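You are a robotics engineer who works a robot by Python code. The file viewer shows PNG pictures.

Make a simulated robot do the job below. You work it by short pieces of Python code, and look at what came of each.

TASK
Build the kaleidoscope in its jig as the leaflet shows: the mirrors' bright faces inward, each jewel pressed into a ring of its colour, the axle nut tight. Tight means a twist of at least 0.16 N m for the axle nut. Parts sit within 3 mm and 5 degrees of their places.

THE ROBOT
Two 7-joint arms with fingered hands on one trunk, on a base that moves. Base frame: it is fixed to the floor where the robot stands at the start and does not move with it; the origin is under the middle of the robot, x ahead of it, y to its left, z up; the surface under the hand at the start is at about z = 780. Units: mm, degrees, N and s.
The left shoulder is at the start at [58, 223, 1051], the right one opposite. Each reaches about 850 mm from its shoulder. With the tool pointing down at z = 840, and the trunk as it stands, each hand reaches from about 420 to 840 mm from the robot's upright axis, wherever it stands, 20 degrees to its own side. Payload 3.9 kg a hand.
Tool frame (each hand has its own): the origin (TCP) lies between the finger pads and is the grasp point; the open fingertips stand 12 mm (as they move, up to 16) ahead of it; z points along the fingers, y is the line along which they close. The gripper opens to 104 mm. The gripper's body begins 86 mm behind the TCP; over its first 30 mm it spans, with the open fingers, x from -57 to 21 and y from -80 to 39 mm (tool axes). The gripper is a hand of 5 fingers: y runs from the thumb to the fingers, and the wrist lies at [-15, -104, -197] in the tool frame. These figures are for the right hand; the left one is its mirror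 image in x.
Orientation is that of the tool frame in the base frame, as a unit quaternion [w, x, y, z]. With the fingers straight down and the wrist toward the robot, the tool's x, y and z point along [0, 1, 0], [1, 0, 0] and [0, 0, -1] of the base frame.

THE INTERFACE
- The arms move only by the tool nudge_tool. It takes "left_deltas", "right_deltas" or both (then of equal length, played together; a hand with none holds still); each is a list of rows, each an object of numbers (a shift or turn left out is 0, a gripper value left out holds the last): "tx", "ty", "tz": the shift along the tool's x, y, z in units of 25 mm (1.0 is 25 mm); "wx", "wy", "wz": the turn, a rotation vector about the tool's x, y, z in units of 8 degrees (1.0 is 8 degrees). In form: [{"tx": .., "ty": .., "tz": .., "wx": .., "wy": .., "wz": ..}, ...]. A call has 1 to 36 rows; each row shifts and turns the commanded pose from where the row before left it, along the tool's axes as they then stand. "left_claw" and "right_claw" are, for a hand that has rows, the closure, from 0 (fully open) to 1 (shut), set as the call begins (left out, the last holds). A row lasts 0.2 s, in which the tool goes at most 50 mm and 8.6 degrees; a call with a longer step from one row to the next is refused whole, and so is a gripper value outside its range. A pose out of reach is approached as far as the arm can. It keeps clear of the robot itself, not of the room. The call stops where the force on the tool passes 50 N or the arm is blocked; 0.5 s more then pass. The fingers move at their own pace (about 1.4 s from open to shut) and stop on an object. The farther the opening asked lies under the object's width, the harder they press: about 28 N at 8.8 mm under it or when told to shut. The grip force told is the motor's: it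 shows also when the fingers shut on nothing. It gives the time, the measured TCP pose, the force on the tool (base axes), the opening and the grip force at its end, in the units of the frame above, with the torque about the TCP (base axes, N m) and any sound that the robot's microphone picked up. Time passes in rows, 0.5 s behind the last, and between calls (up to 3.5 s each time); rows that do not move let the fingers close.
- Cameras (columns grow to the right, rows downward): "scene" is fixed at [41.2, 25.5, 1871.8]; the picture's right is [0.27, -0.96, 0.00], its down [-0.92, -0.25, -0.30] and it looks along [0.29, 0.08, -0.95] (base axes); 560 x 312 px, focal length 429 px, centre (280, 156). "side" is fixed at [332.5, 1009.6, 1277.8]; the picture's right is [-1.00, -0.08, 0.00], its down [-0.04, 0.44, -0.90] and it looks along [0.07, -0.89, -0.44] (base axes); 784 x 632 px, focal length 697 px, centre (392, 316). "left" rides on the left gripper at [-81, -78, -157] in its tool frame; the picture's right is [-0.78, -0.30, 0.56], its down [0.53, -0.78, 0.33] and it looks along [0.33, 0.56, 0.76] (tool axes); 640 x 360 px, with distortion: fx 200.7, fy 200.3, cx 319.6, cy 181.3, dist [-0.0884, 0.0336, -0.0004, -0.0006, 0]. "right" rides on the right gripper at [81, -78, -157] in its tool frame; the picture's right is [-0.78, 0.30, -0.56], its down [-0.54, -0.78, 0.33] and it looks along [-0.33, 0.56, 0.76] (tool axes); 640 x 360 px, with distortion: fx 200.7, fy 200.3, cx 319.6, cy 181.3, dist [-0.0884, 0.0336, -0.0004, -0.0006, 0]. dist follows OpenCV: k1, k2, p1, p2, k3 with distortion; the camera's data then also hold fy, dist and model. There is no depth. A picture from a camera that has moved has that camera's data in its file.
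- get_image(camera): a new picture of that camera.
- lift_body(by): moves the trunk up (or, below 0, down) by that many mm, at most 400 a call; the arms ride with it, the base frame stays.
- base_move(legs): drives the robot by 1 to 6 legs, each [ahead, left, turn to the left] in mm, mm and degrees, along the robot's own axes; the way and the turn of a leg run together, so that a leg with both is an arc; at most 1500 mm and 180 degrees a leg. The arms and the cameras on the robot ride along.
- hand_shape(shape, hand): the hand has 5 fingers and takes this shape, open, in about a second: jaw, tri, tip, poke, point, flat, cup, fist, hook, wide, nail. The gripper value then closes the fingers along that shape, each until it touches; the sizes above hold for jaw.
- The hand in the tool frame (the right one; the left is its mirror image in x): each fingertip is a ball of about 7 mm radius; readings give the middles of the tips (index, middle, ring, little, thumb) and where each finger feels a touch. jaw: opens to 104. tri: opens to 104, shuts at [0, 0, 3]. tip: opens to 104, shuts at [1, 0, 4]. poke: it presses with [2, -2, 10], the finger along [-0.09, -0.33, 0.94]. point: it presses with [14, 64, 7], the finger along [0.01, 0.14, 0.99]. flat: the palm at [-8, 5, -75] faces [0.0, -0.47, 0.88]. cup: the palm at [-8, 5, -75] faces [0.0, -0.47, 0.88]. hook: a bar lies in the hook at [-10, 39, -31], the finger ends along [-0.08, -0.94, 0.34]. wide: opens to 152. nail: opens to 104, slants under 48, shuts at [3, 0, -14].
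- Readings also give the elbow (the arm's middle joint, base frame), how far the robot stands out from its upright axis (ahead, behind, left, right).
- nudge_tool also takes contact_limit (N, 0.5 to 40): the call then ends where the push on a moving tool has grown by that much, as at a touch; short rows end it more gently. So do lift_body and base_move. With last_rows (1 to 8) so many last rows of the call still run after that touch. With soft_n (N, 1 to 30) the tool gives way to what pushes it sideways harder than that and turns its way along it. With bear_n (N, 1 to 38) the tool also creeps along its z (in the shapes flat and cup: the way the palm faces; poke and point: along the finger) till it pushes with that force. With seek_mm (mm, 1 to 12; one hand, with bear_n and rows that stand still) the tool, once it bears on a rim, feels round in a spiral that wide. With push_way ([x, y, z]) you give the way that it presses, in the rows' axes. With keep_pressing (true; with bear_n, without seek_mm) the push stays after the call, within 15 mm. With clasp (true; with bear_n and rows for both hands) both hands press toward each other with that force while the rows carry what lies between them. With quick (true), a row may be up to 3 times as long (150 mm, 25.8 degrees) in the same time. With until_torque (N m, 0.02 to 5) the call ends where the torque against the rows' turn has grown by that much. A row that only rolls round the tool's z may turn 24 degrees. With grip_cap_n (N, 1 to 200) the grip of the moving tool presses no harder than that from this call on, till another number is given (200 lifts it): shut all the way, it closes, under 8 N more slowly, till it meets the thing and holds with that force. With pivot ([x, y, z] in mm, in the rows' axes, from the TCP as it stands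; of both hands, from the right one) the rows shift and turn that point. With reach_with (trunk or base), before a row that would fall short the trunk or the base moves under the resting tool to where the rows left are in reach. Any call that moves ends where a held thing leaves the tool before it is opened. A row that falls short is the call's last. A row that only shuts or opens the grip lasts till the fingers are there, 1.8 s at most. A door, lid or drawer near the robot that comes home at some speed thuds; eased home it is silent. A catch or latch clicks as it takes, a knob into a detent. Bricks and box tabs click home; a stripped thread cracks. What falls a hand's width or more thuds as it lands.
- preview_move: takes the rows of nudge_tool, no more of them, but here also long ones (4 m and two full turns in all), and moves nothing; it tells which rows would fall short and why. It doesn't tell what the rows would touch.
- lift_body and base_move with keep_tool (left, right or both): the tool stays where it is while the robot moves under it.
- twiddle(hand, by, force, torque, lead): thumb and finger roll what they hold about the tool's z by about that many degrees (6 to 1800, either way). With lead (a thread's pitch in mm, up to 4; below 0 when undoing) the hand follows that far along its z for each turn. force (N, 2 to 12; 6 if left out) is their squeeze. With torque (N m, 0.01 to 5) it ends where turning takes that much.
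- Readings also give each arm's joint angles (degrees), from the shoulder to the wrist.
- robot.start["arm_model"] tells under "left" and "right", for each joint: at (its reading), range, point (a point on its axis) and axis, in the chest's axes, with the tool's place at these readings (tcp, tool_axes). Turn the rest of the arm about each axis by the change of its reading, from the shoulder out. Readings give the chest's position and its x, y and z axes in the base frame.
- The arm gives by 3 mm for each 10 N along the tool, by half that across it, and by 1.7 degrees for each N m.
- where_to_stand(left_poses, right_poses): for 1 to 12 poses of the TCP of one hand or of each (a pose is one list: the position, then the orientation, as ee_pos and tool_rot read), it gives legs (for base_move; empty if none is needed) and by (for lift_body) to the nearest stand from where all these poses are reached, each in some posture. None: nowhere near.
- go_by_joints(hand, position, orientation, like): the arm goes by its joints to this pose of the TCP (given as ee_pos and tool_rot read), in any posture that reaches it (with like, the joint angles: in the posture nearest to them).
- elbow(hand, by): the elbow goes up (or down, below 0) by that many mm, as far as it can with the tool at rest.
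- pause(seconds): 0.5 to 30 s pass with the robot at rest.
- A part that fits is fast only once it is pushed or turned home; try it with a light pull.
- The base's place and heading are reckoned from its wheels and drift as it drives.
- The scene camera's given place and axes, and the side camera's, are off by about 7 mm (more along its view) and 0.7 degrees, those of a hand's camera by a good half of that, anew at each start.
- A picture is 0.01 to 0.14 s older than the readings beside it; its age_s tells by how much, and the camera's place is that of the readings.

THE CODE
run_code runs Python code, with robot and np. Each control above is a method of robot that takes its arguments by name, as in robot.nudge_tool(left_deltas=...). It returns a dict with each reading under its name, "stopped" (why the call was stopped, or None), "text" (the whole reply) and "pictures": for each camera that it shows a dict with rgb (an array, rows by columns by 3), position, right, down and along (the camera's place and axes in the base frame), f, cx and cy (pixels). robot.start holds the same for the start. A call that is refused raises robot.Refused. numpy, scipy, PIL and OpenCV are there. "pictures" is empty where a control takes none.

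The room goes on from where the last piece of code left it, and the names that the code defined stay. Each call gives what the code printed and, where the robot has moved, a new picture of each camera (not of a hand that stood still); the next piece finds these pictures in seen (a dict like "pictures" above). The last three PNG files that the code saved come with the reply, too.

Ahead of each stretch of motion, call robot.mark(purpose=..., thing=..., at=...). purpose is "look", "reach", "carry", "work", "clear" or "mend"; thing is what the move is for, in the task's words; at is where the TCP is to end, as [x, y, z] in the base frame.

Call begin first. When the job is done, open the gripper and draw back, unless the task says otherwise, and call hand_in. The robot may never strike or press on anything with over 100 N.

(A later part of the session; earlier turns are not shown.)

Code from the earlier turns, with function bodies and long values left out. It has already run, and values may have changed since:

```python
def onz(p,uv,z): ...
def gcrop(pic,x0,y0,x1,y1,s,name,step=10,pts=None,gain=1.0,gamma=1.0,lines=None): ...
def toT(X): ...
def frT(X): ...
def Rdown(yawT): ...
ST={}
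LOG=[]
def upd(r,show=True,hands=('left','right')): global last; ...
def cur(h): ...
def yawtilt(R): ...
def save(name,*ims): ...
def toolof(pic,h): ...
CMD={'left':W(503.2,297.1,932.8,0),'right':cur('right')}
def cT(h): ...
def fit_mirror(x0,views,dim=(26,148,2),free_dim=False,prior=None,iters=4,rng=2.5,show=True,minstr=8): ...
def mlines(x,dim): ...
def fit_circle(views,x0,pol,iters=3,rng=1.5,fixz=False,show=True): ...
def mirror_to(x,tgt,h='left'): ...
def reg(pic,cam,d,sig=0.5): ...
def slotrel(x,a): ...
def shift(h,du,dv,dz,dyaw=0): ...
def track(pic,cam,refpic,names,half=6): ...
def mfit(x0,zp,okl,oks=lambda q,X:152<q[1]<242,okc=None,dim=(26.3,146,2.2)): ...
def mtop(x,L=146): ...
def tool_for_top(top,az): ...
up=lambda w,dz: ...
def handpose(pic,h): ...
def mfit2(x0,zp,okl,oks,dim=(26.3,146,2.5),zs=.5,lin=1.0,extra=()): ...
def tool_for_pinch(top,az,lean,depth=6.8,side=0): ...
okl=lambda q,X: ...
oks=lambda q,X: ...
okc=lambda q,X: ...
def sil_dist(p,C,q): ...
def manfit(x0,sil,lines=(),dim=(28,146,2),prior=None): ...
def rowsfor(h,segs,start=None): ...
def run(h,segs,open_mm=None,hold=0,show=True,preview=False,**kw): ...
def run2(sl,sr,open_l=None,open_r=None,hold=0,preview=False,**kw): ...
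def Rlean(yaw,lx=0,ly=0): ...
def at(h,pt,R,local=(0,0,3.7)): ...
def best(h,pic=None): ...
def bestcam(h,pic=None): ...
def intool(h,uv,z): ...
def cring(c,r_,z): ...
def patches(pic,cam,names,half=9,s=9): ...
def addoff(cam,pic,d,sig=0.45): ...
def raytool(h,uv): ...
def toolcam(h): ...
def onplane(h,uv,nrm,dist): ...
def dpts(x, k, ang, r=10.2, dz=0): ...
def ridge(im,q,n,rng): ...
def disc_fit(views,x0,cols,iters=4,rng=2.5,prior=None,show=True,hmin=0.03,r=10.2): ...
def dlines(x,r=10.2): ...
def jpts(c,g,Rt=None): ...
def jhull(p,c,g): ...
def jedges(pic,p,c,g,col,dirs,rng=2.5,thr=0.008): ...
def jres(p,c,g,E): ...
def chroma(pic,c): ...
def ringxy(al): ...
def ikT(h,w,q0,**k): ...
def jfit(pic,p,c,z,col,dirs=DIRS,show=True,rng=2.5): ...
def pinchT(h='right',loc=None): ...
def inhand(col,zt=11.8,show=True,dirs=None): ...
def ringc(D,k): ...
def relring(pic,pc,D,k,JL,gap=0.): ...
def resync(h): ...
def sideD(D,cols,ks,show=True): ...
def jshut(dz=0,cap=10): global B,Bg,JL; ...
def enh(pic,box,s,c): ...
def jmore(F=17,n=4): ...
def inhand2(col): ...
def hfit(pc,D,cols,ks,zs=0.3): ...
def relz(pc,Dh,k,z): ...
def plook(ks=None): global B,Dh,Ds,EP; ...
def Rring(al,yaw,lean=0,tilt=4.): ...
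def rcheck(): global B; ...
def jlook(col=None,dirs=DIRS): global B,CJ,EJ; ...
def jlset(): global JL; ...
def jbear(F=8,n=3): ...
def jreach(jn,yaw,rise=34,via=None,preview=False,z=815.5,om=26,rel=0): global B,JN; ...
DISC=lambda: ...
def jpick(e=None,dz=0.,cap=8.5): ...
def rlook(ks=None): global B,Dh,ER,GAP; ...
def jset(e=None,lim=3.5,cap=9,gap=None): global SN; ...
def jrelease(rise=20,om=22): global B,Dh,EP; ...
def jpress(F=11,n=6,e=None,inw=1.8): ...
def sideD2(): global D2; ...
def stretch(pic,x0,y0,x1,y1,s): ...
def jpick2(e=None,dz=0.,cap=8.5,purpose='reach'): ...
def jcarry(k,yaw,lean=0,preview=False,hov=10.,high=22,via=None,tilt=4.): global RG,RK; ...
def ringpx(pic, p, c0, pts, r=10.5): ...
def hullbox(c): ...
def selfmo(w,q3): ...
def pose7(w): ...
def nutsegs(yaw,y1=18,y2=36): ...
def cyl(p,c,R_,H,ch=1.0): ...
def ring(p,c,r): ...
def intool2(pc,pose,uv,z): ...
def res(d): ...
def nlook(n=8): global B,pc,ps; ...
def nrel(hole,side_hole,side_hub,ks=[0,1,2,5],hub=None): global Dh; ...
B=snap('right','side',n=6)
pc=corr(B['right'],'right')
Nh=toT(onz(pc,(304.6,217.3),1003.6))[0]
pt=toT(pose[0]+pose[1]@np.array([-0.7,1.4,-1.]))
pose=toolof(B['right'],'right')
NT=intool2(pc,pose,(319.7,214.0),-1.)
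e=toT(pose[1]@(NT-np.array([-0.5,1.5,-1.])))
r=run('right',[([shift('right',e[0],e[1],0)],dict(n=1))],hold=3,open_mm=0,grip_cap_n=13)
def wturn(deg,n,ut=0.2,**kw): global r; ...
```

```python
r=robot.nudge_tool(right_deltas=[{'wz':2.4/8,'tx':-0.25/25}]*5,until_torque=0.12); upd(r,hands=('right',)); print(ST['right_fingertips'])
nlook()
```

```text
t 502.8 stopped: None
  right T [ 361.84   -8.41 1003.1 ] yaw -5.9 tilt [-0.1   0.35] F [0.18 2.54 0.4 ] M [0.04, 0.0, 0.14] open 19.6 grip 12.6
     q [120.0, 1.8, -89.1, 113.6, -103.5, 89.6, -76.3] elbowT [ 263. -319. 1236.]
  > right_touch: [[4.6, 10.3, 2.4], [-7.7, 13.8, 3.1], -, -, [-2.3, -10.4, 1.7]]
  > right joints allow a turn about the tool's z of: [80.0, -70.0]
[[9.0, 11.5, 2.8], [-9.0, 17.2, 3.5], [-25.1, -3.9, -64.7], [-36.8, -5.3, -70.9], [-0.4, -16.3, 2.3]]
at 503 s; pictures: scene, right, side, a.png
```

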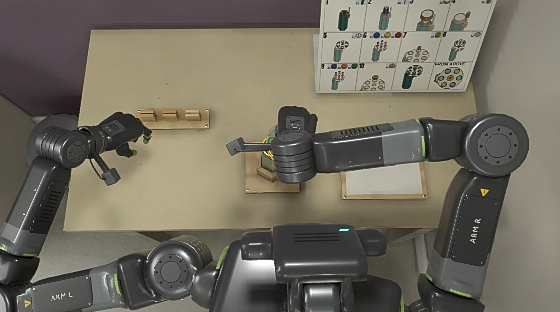

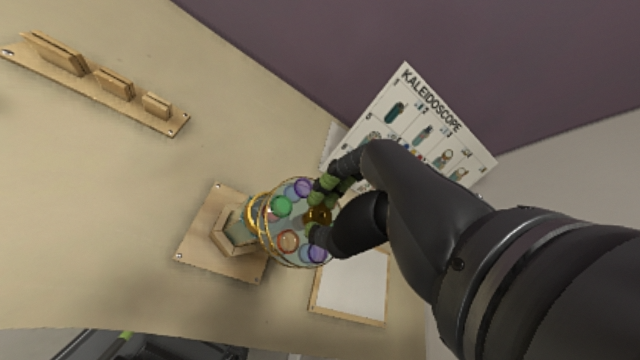

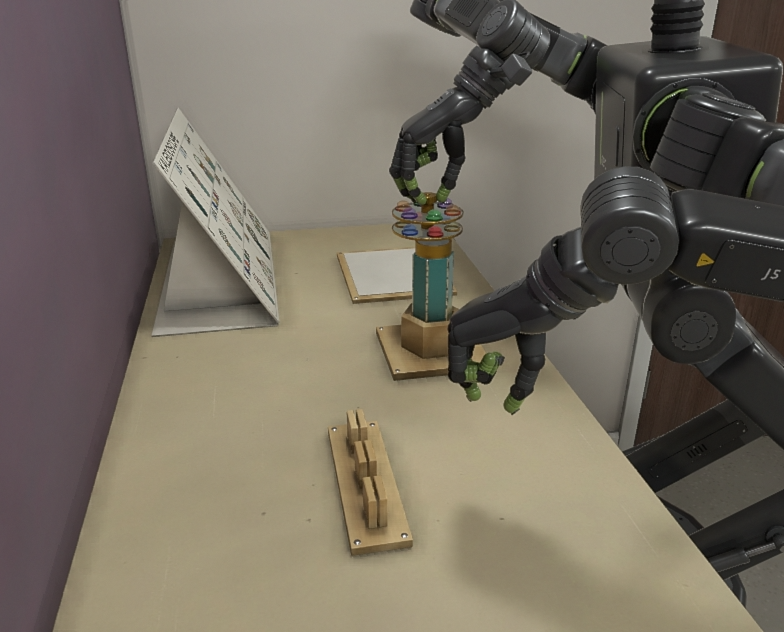

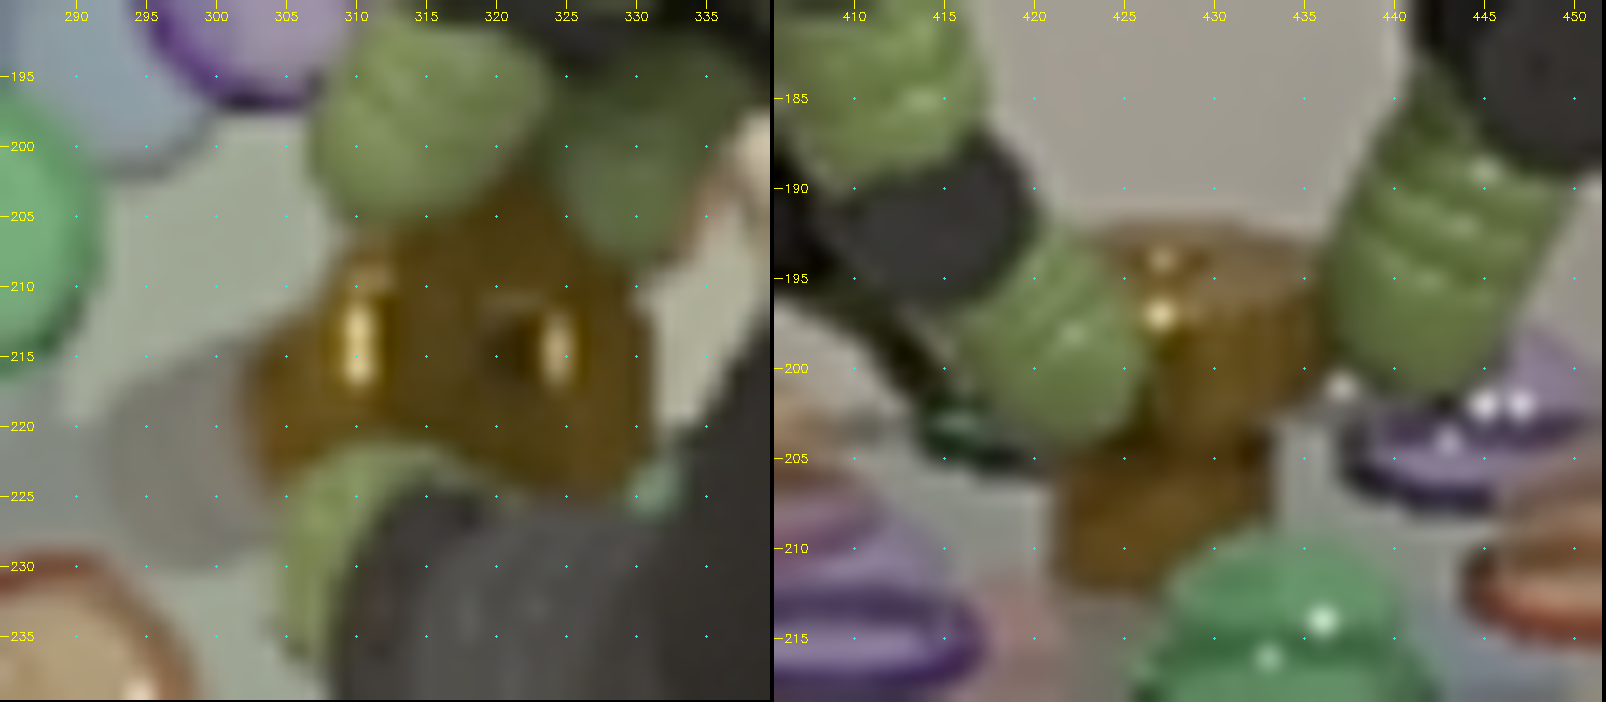

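```python
r=robot.nudge_tool(right_deltas=[{'wz':2.4/8,'tx':-0.1/25}]*5,until_torque=0.085); upd(r,hands=('right',)); print(ST['right_fingertips'])
nlook()
```

```text
t 504.3 stopped: None
  right T [ 362.3   -7.5 1004.4] yaw -17.7 tilt [0.05 0.16] F [3.18 5.14 0.  ] M [0.03, -0.01, 0.06] open 17.1 grip 12.7
     q [121.4, -2.1, -89.6, 110.3, -100.2, 95.7, -66.0] elbowT [ 265. -298. 1243.]
  > right_touch: [[6.3, 8.7, 3.8], [-7.7, 13.8, 3.1], -, -, [0.3, -8.8, 3.8]]
  > right joints allow a turn about the tool's z of: [70.0, -80.0]
[[9.0, 11.3, 4.0], [-9.0, 17.2, 3.5], [-25.1, -3.9, -64.7], [-36.8, -5.3, -70.9], [2.8, -15.6, 2.9]]
at 504 s; pictures: scene, right, side, a.png
```

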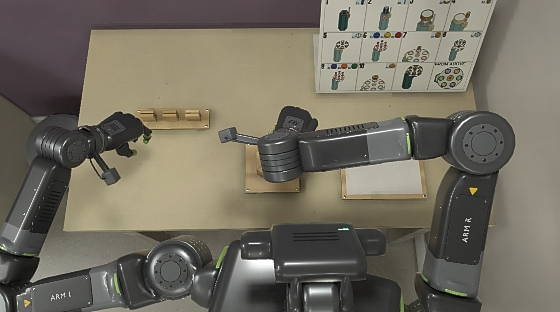

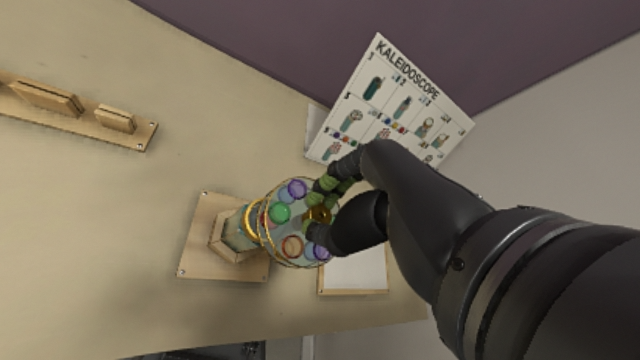

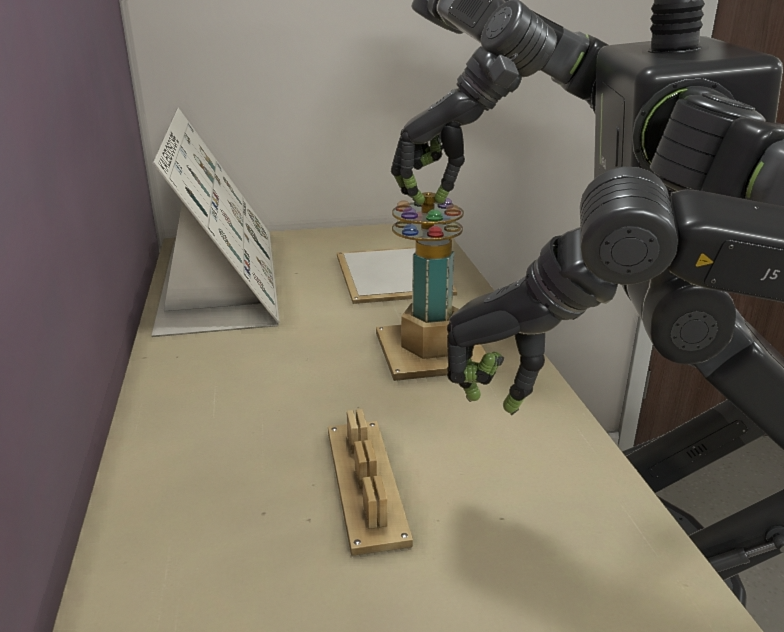

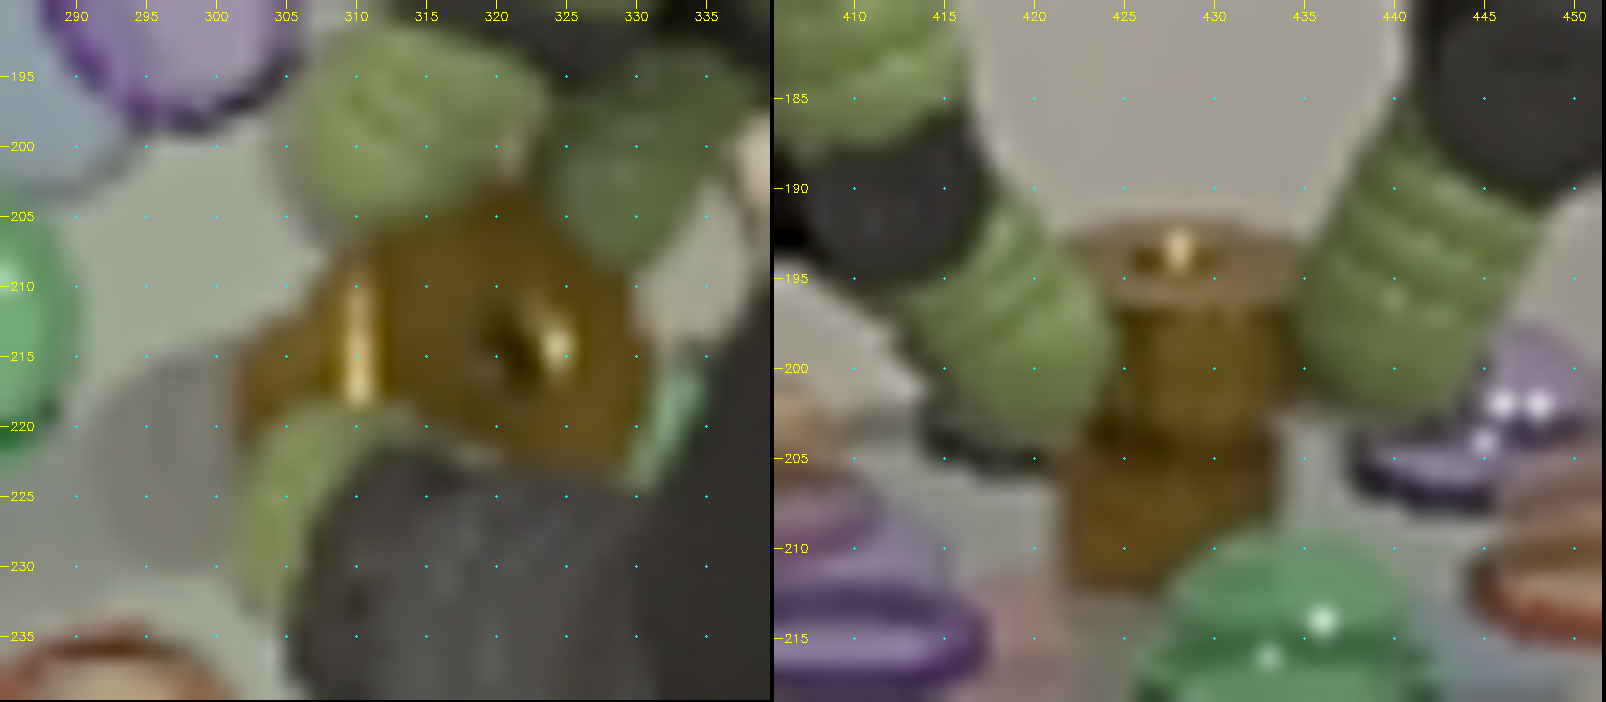

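```python
CMD['right']=(CMD['right'][0]+frT([-0.1,-1.75,0]),Rdown(22-16-12-12))
robot.mark(purpose='mend',thing='axle nut',at=list(cur('right')[0]))
r=run('right',[([shift('right',0,0.6,-0.4)],dict(n=1))],hold=1,open_mm=31)
print(ST['right_fingertips'])
nlook()
```

```text
t 507.2 stopped: None
  right T [ 361.79   -8.6  1003.  ] yaw -17.7 tilt [0.1  0.05] F [-0.01  0.73  0.5 ] M [-0.02, 0.0, -0.01] open 32.0 grip 0.1
     q [121.4, -2.2, -89.7, 110.4, -100.2, 95.7, -65.9] elbowT [ 266. -296. 1242.]
  > right joints allow a turn about the tool's z of: [70.0, -80.0]
   err T [-1.37 -1.03 -0.65] rot [-0.08  0.08 -0.28] rows 2
[[8.2, 22.7, 3.5], [-9.0, 23.3, 3.9], [-25.1, -6.3, -56.2], [-35.2, -7.8, -61.9], [-0.5, -23.0, 2.2]]
at 507 s; pictures: scene, right, side, a.png
```

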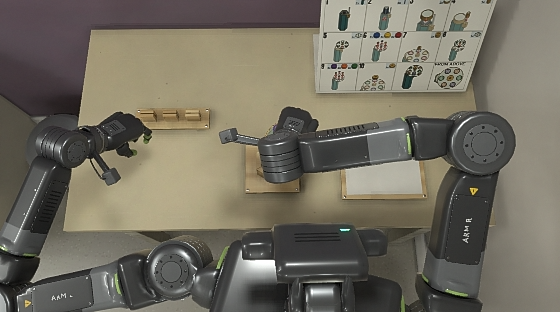

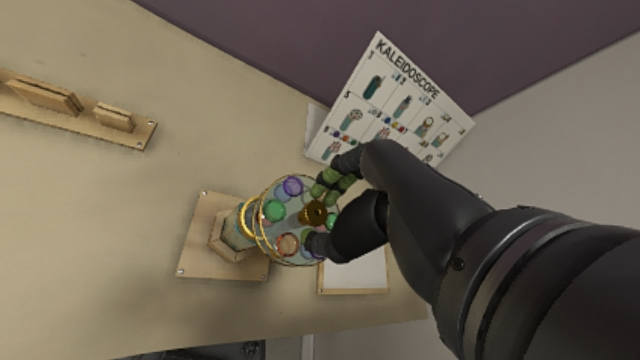

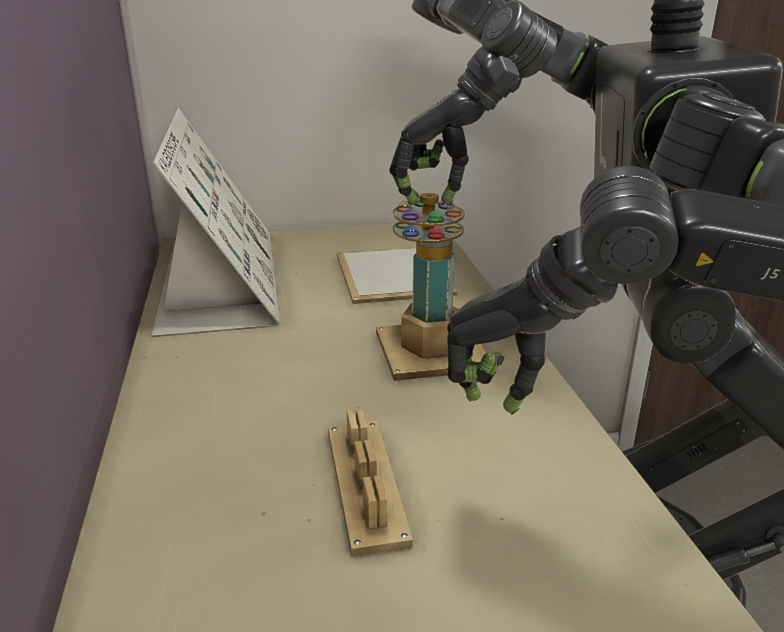

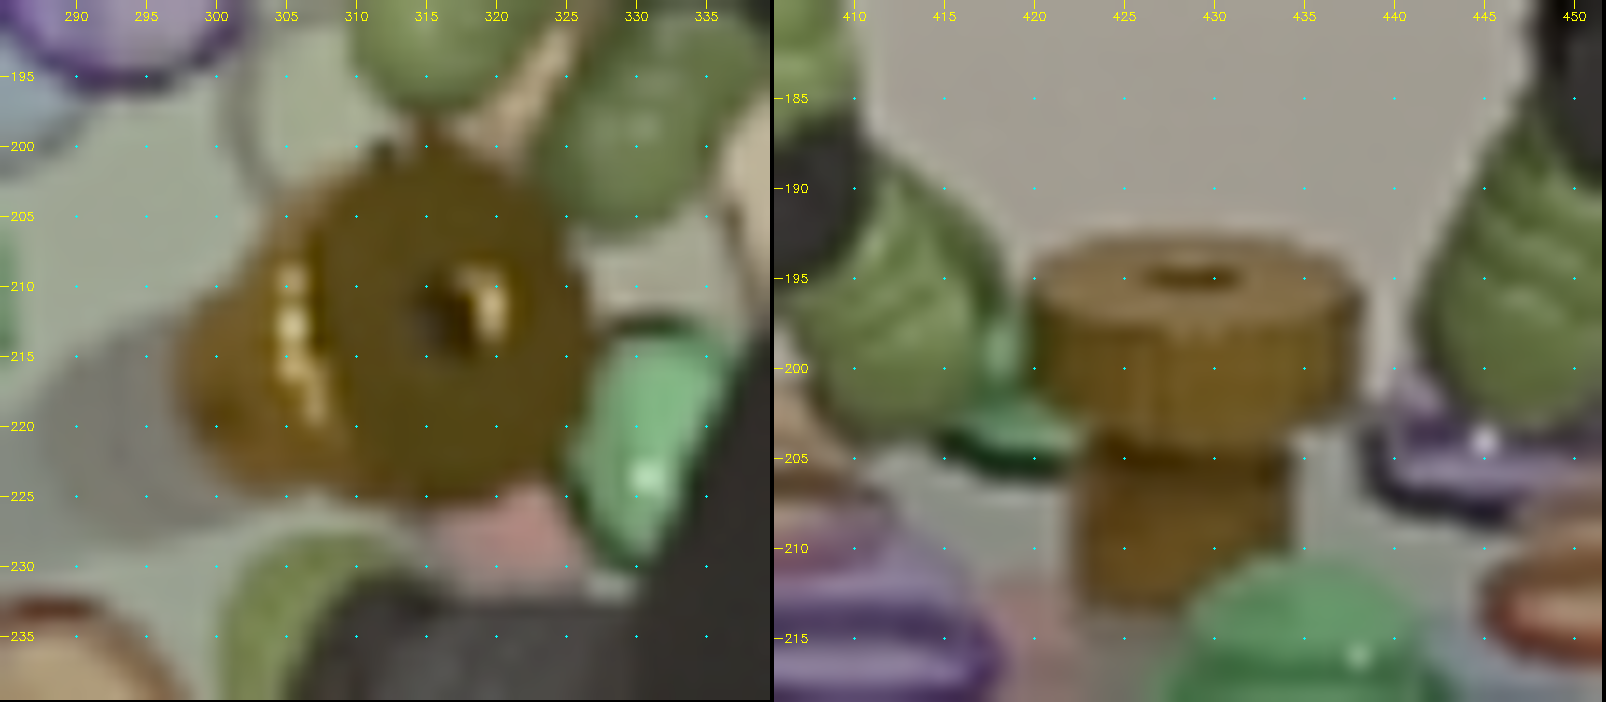

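```python
robot.mark(purpose='work',thing='axle nut',at=list(cur('right')[0]))
r=run('right',[([shift('right',0.3,-0.3,0)],dict(n=1))],hold=7,open_mm=0,grip_cap_n=25)
print(ST['right_fingertips'])
nlook()
```

```text
t 509.6 stopped: None
  right T [ 362.06   -9.09 1002.8 ] yaw -17.7 tilt [0.1  0.05] F [-0.71 -1.05 -0.3 ] M [0.01, -0.04, 0.02] open 17.0 grip 25.0
     q [121.3, -2.2, -89.8, 110.4, -100.3, 95.7, -65.9] elbowT [ 268. -292. 1242.]
  > left_mean force: [-0.1, -0.07, 0.24]
  > right_mean force: [-0.74, -1.41, 0.08]
  > right_touch: [[7.7, 12.0, 3.6], [-7.8, 8.5, 2.4], -, -, [1.3, -11.6, 2.1]]
  > right joints allow a turn about the tool's z of: [70.0, -80.0]
   err T [-1.39 -1.22 -0.85] rot [-0.08  0.08 -0.28] rows 8
[[9.3, 15.6, 4.4], [-10.0, 12.0, 3.4], [-25.1, -4.7, -65.1], [-36.6, -5.9, -70.8], [-0.7, -15.9, 1.4]]
at 510 s; pictures: scene, right, side, a.png
```

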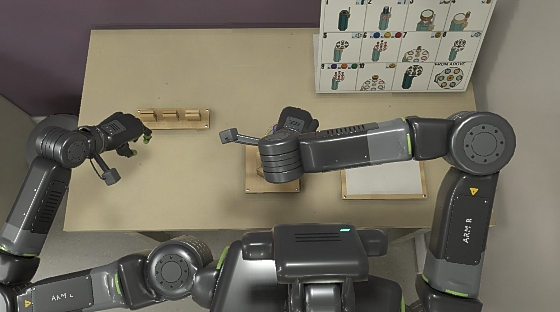

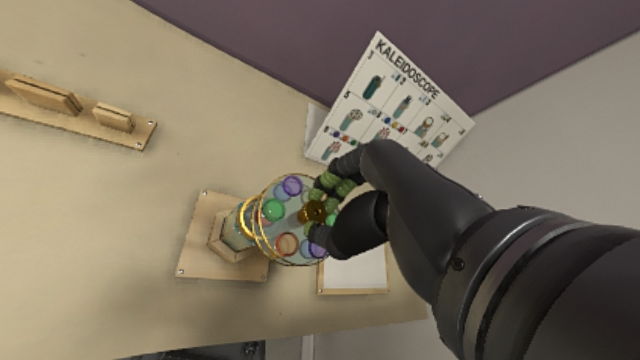

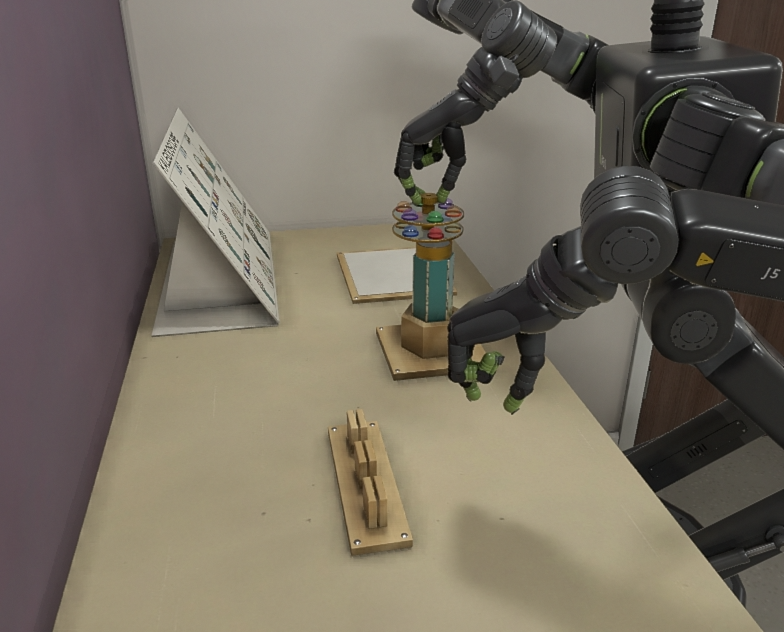

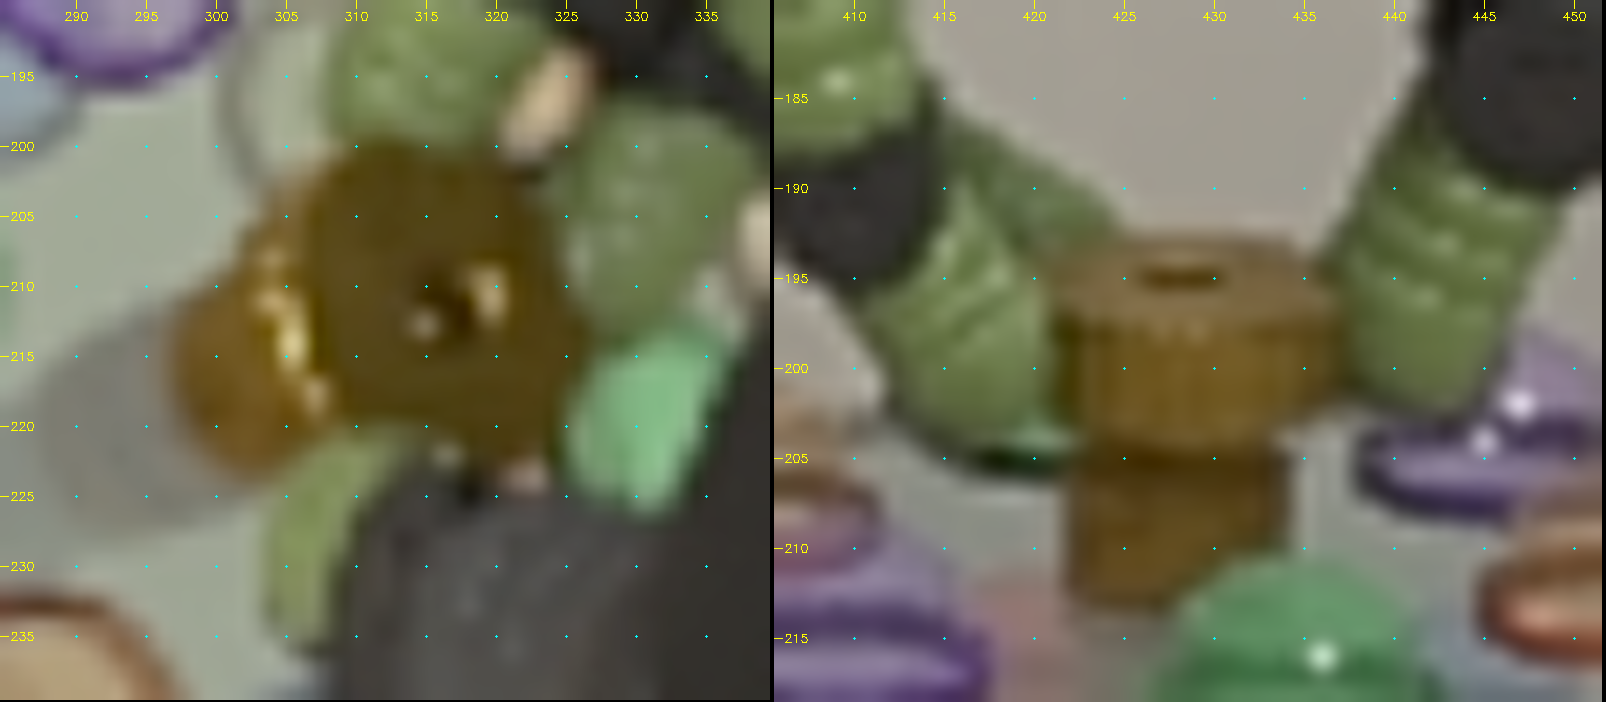

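```python
r=robot.nudge_tool(right_deltas=[{'wz':2.5/8,'tx':-0.15/25}]*8,until_torque=0.2); upd(r,hands=('right',)); print(ST['right_fingertips'])
nlook()
```

```text
t 512.6 stopped: stopped in row 8 (right hand): the torque grew by the amount asked; the commanded pose is now the measured one
  right T [ 360.84  -10.52 1002.9 ] yaw -36.8 tilt [0.22 0.07] F [-1.35  0.37  0.2 ] M [0.04, -0.01, 0.13] open 16.2 grip 25.4
     q [125.8, -7.9, -93.1, 103.6, -91.1, 100.6, -50.5] elbowT [ 259. -257. 1259.]
  > right_touch: [[7.3, 11.1, 2.9], [-7.1, 8.2, 3.2], -, -, [-1.0, -11.1, 2.7]]
  > right joints allow a turn about the tool's z of: [50.0, -100.0]
  > stopped in row 8 (right hand): the torque grew by the amount asked; the commanded pose is now the measured one
[[7.9, 16.2, 2.3], [-9.0, 12.9, 2.9], [-25.5, -4.0, -65.1], [-36.8, -4.7, -71.7], [-0.7, -15.9, 2.2]]
at 513 s; pictures: scene, right, side, a.png
```

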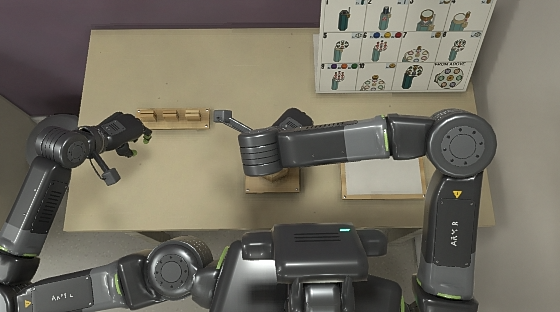

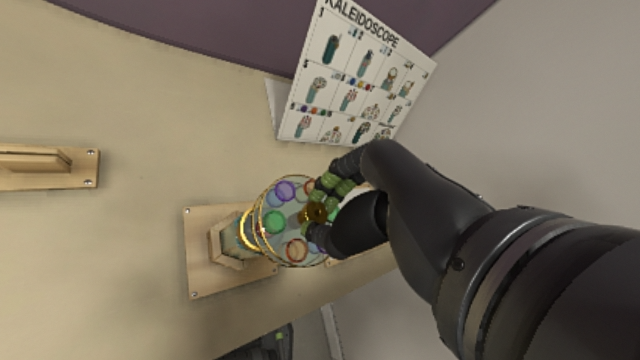

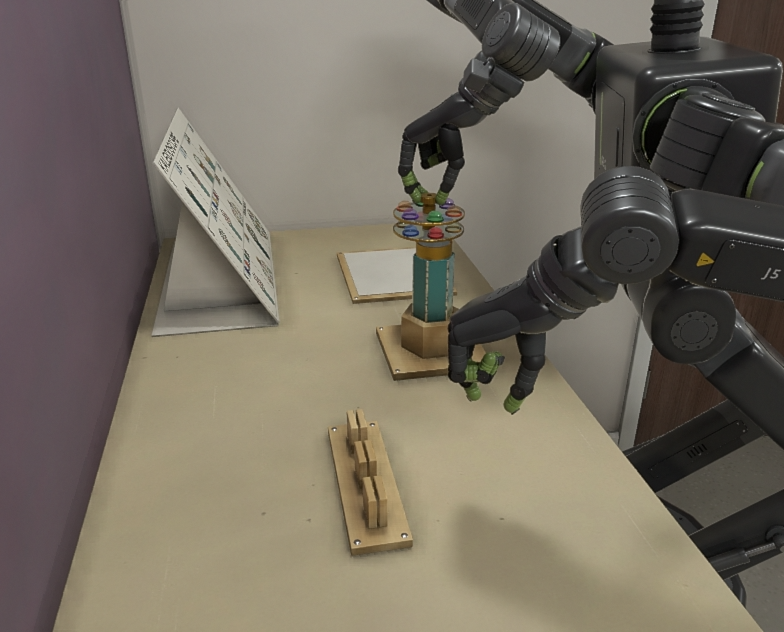

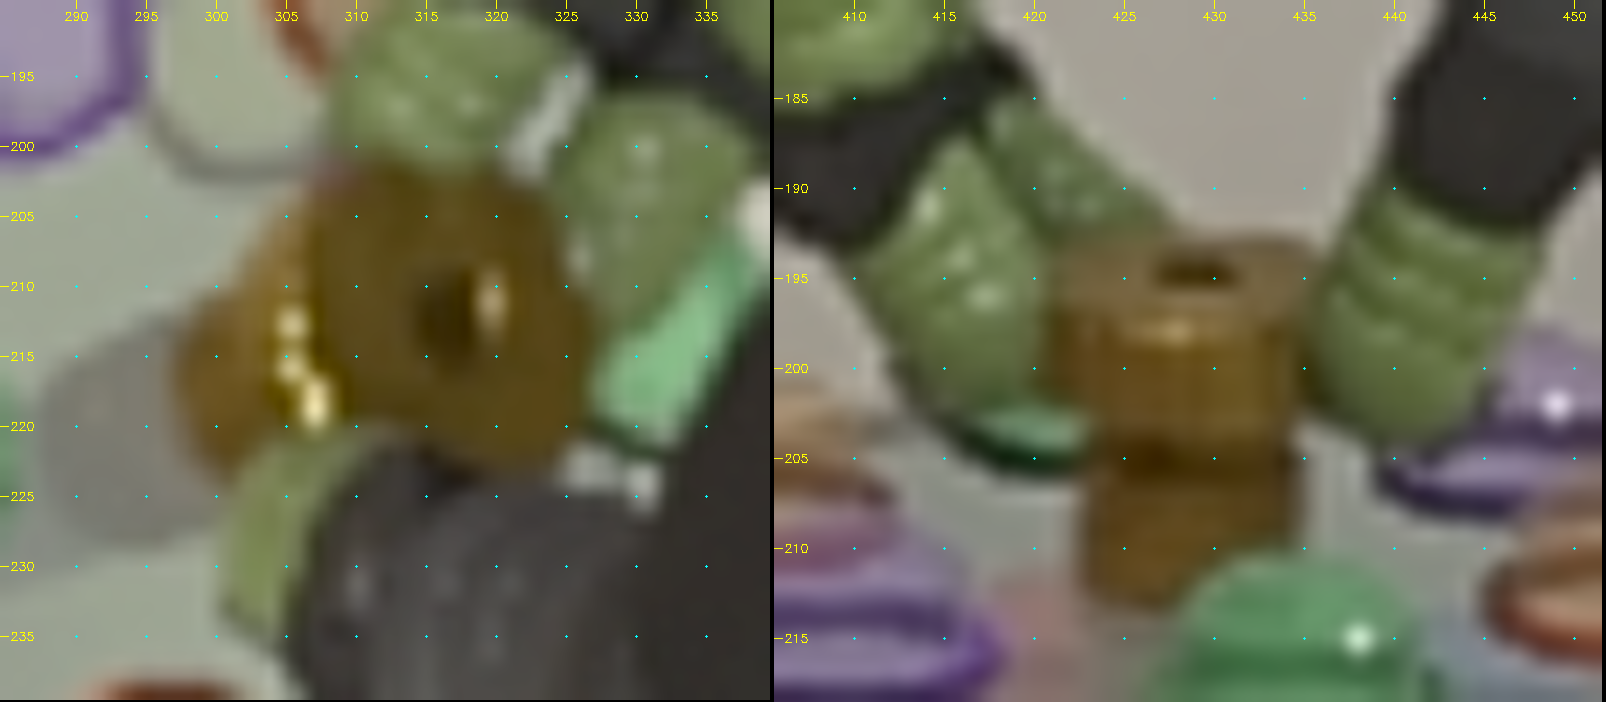

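```python
CMD['right']=cur('right'); prev=0.13; TQ=[]
for i in range(5):
    r=robot.nudge_tool(right_deltas=[{'wz':1.5/8}]*2,until_torque=0.14); upd(r,False)
    m=ST['right_moment'][2]; F=toT(ST['right_wrist_force']); TQ.append(m)
    print(i,r['stopped'],'yaw %.1f'%yawtilt(cur('right')[1])[0],'M',ST['right_moment'],'F',F,'open',ST['right_opening'],r.get('right_touch'),[l for l in r['text'].split('\n') if 'heard' in l])
    if m>=0.22 or (m>=0.19 and prev>=0.19) or np.linalg.norm(F)>7 or r['stopped']: break
    prev=m
nlook()
```

```text
0 None yaw -39.5 M [-0.01, -0.03, 0.24] F [-0.05  0.95  0.4 ] open 16.7 [[4.7, 12.3, 2.9], [-7.5, 10.0, 3.5], None, None, [1.6, -12.0, 2.4]] []
at 513 s; pictures: scene, side, a.png
```

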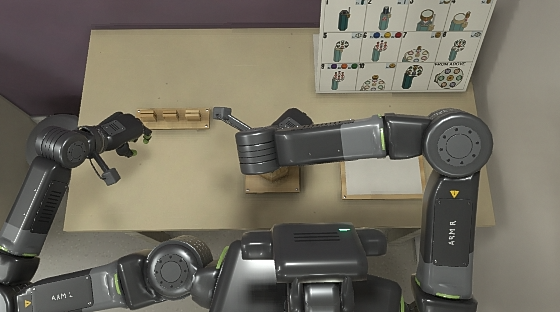

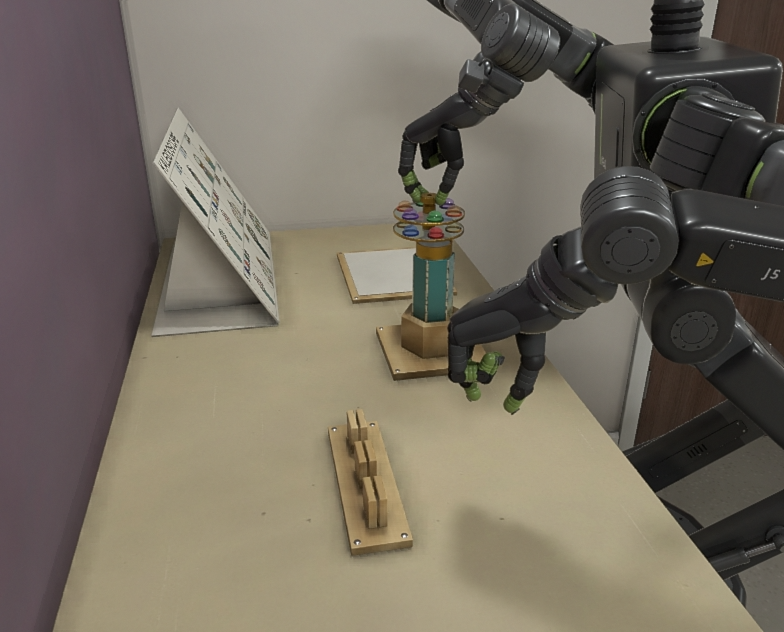

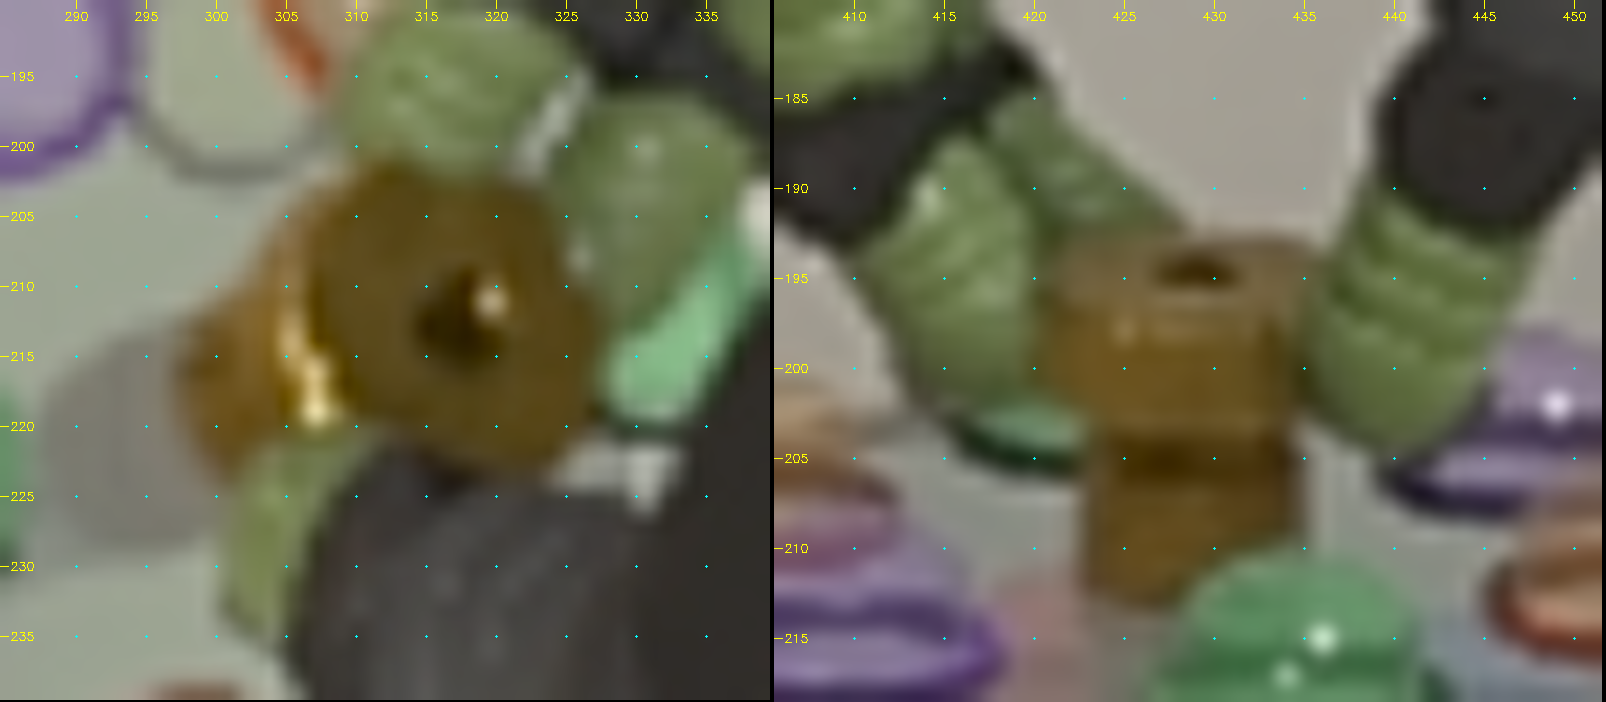

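```python
for i in range(3):
    r=robot.pause(seconds=0.5); upd(r,False); print(r['t'],ST['right_moment'],toT(ST['right_wrist_force']),ST['right_opening'],[l for l in r['text'].split('\n') if 'heard' in l])
print([(l['t'],l.get('heard')) for l in LOG[-25:] if l.get('heard')])
```

```text
514.0 [-0.03, -0.01, 0.19] [-0.33  1.44  0.6 ] 16.7 []
514.5 [-0.04, 0.0, 0.18] [-0.22  1.83  0.2 ] 16.8 []
515.0 [-0.01, -0.02, 0.04] [-0.14  1.39  0.8 ] 15.2 []
[]
at 515 s; pictures: scene, side
```

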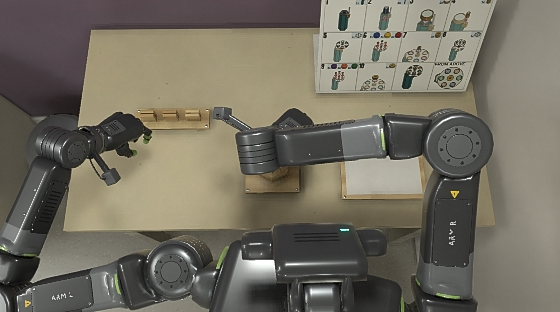

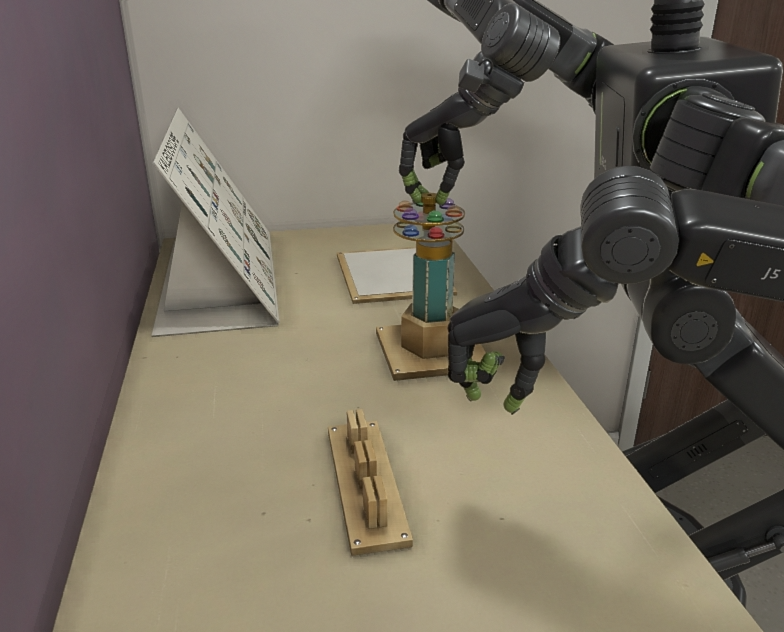

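```python
print(ST['right_fingertips'],last.get('right_touch'),ST['right_gripper_force'])
Bold=B
nlook()
a=gcrop(Bold['right'],292,190,340,240,14,None,gamma=0.7,step=5); b=gcrop(B['right'],292,190,340,240,14,None,gamma=0.7,step=5)
save('b.png',a,b)
```

```text
[[10.0, 15.2, 3.4], [-10.0, 12.7, 2.3], [-25.5, -4.0, -65.1], [-36.8, -4.7, -71.7], [2.4, -15.5, 2.3]] [[7.3, 11.1, 4.2], [-6.9, 9.4, 2.4], None, None, [1.8, -11.9, 2.3]] 25.3
at 515 s; pictures: a.png, b.png
```

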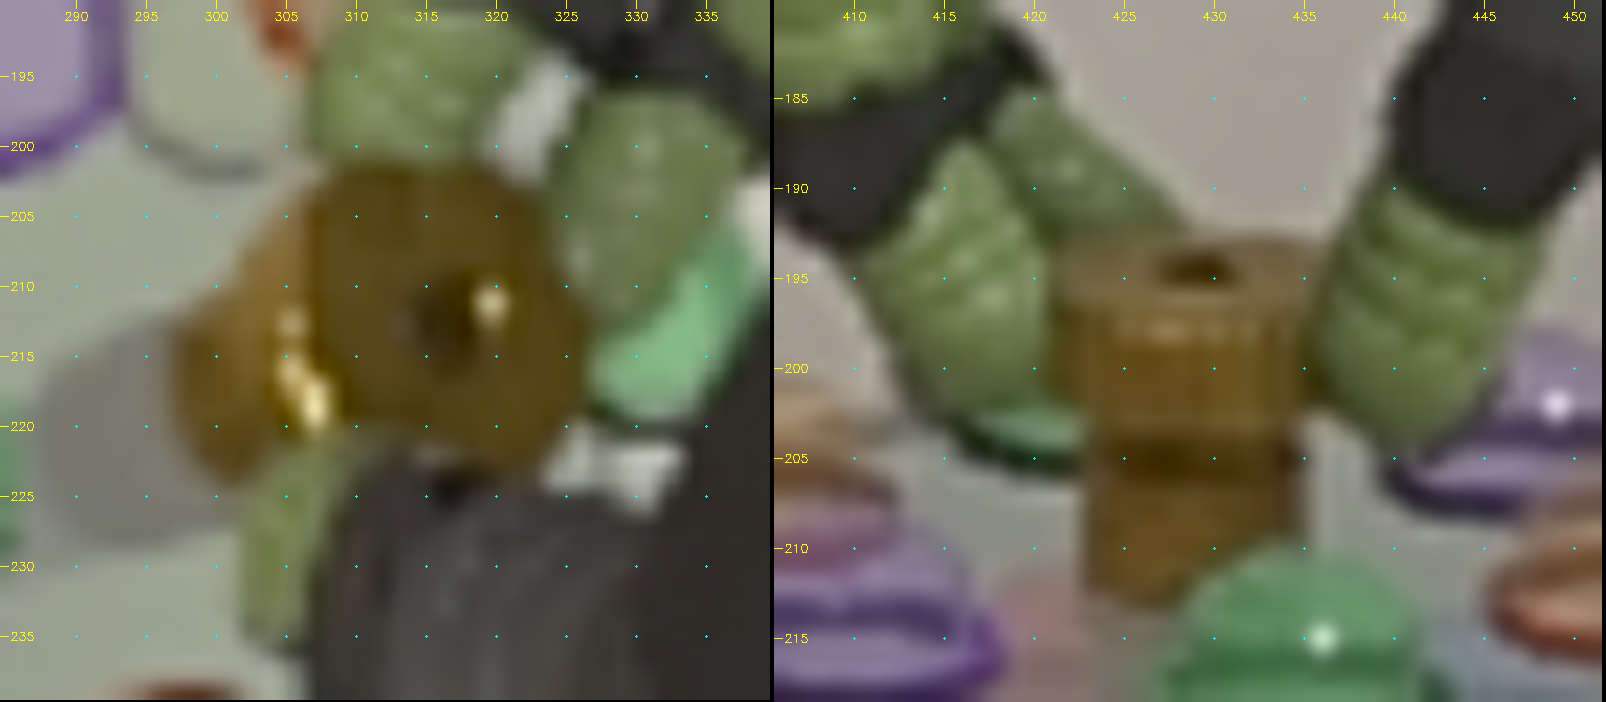

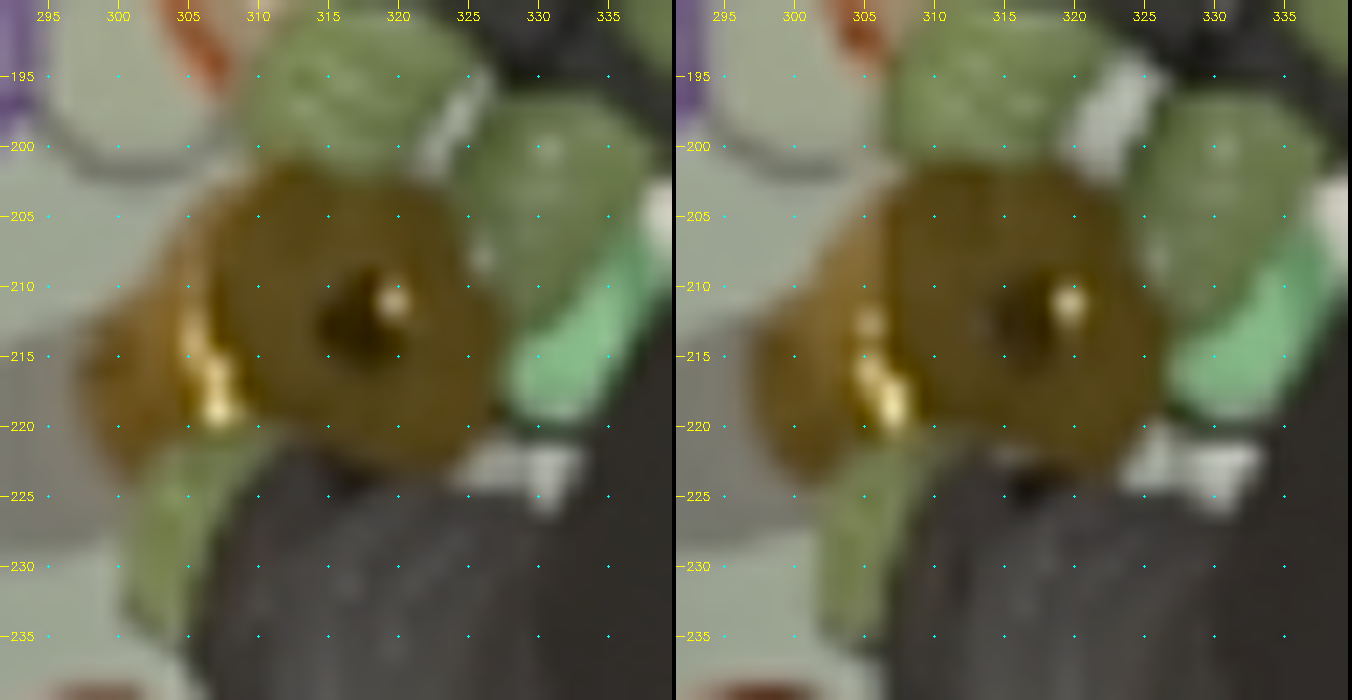

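```python
prev=0.04
for i in range(5):
    r=robot.nudge_tool(right_deltas=[{'wz':1.75/8}]*(4 if i==0 else 2),until_torque=max(0.06,0.29-prev)); upd(r,False)
    m=ST['right_moment'][2]; F=toT(ST['right_wrist_force']); TQ.append(m)
    print(i,r['stopped'],'yaw %.1f'%yawtilt(cur('right')[1])[0],'M',ST['right_moment'],'F',F,'open',ST['right_opening'],r.get('right_touch'),[l for l in r['text'].split('\n') if 'heard' in l])
    if m>=0.24 or (m>=0.21 and prev>=0.21) or np.linalg.norm(F)>6 or r['stopped']: break
    prev=m
nlook()
```

```text
0 None yaw -47.1 M [0.01, -0.06, 0.12] F [-0.04  0.22  1.3 ] open 15.0 [[8.3, 10.1, 3.9], [-6.9, 10.8, 3.0], None, None, [-0.1, -11.1, 1.6]] []
1 None yaw -49.9 M [-0.02, -0.01, 0.17] F [-0.08  2.72  1.5 ] open 15.4 [[5.4, 10.5, 4.1], [-7.8, 11.7, 3.8], None, None, [-2.1, -11.9, 2.0]] []
2 None yaw -53.8 M [-0.04, -0.02, 0.11] F [-1.78 -1.17 -0.3 ] open 15.3 [[6.8, 12.2, 4.1], [-4.9, 7.7, 2.3], None, None, [1.4, -12.7, 1.5]] []
3 None yaw -57.0 M [-0.02, 0.01, 0.11] F [-1.51 -1.35  1.1 ] open 15.5 [[7.2, 12.4, 4.9], [-6.5, 9.8, 3.5], None, None, [1.2, -11.2, 2.1]] []
4 None yaw -60.9 M [0.04, -0.05, 0.17] F [-2.42 -0.89  0.7 ] open 15.6 [[6.9, 11.8, 3.9], [-6.3, 8.7, 2.4], None, None, [0.4, -11.0, 1.4]] []
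at 519 s; pictures: scene, right, side, a.png
```

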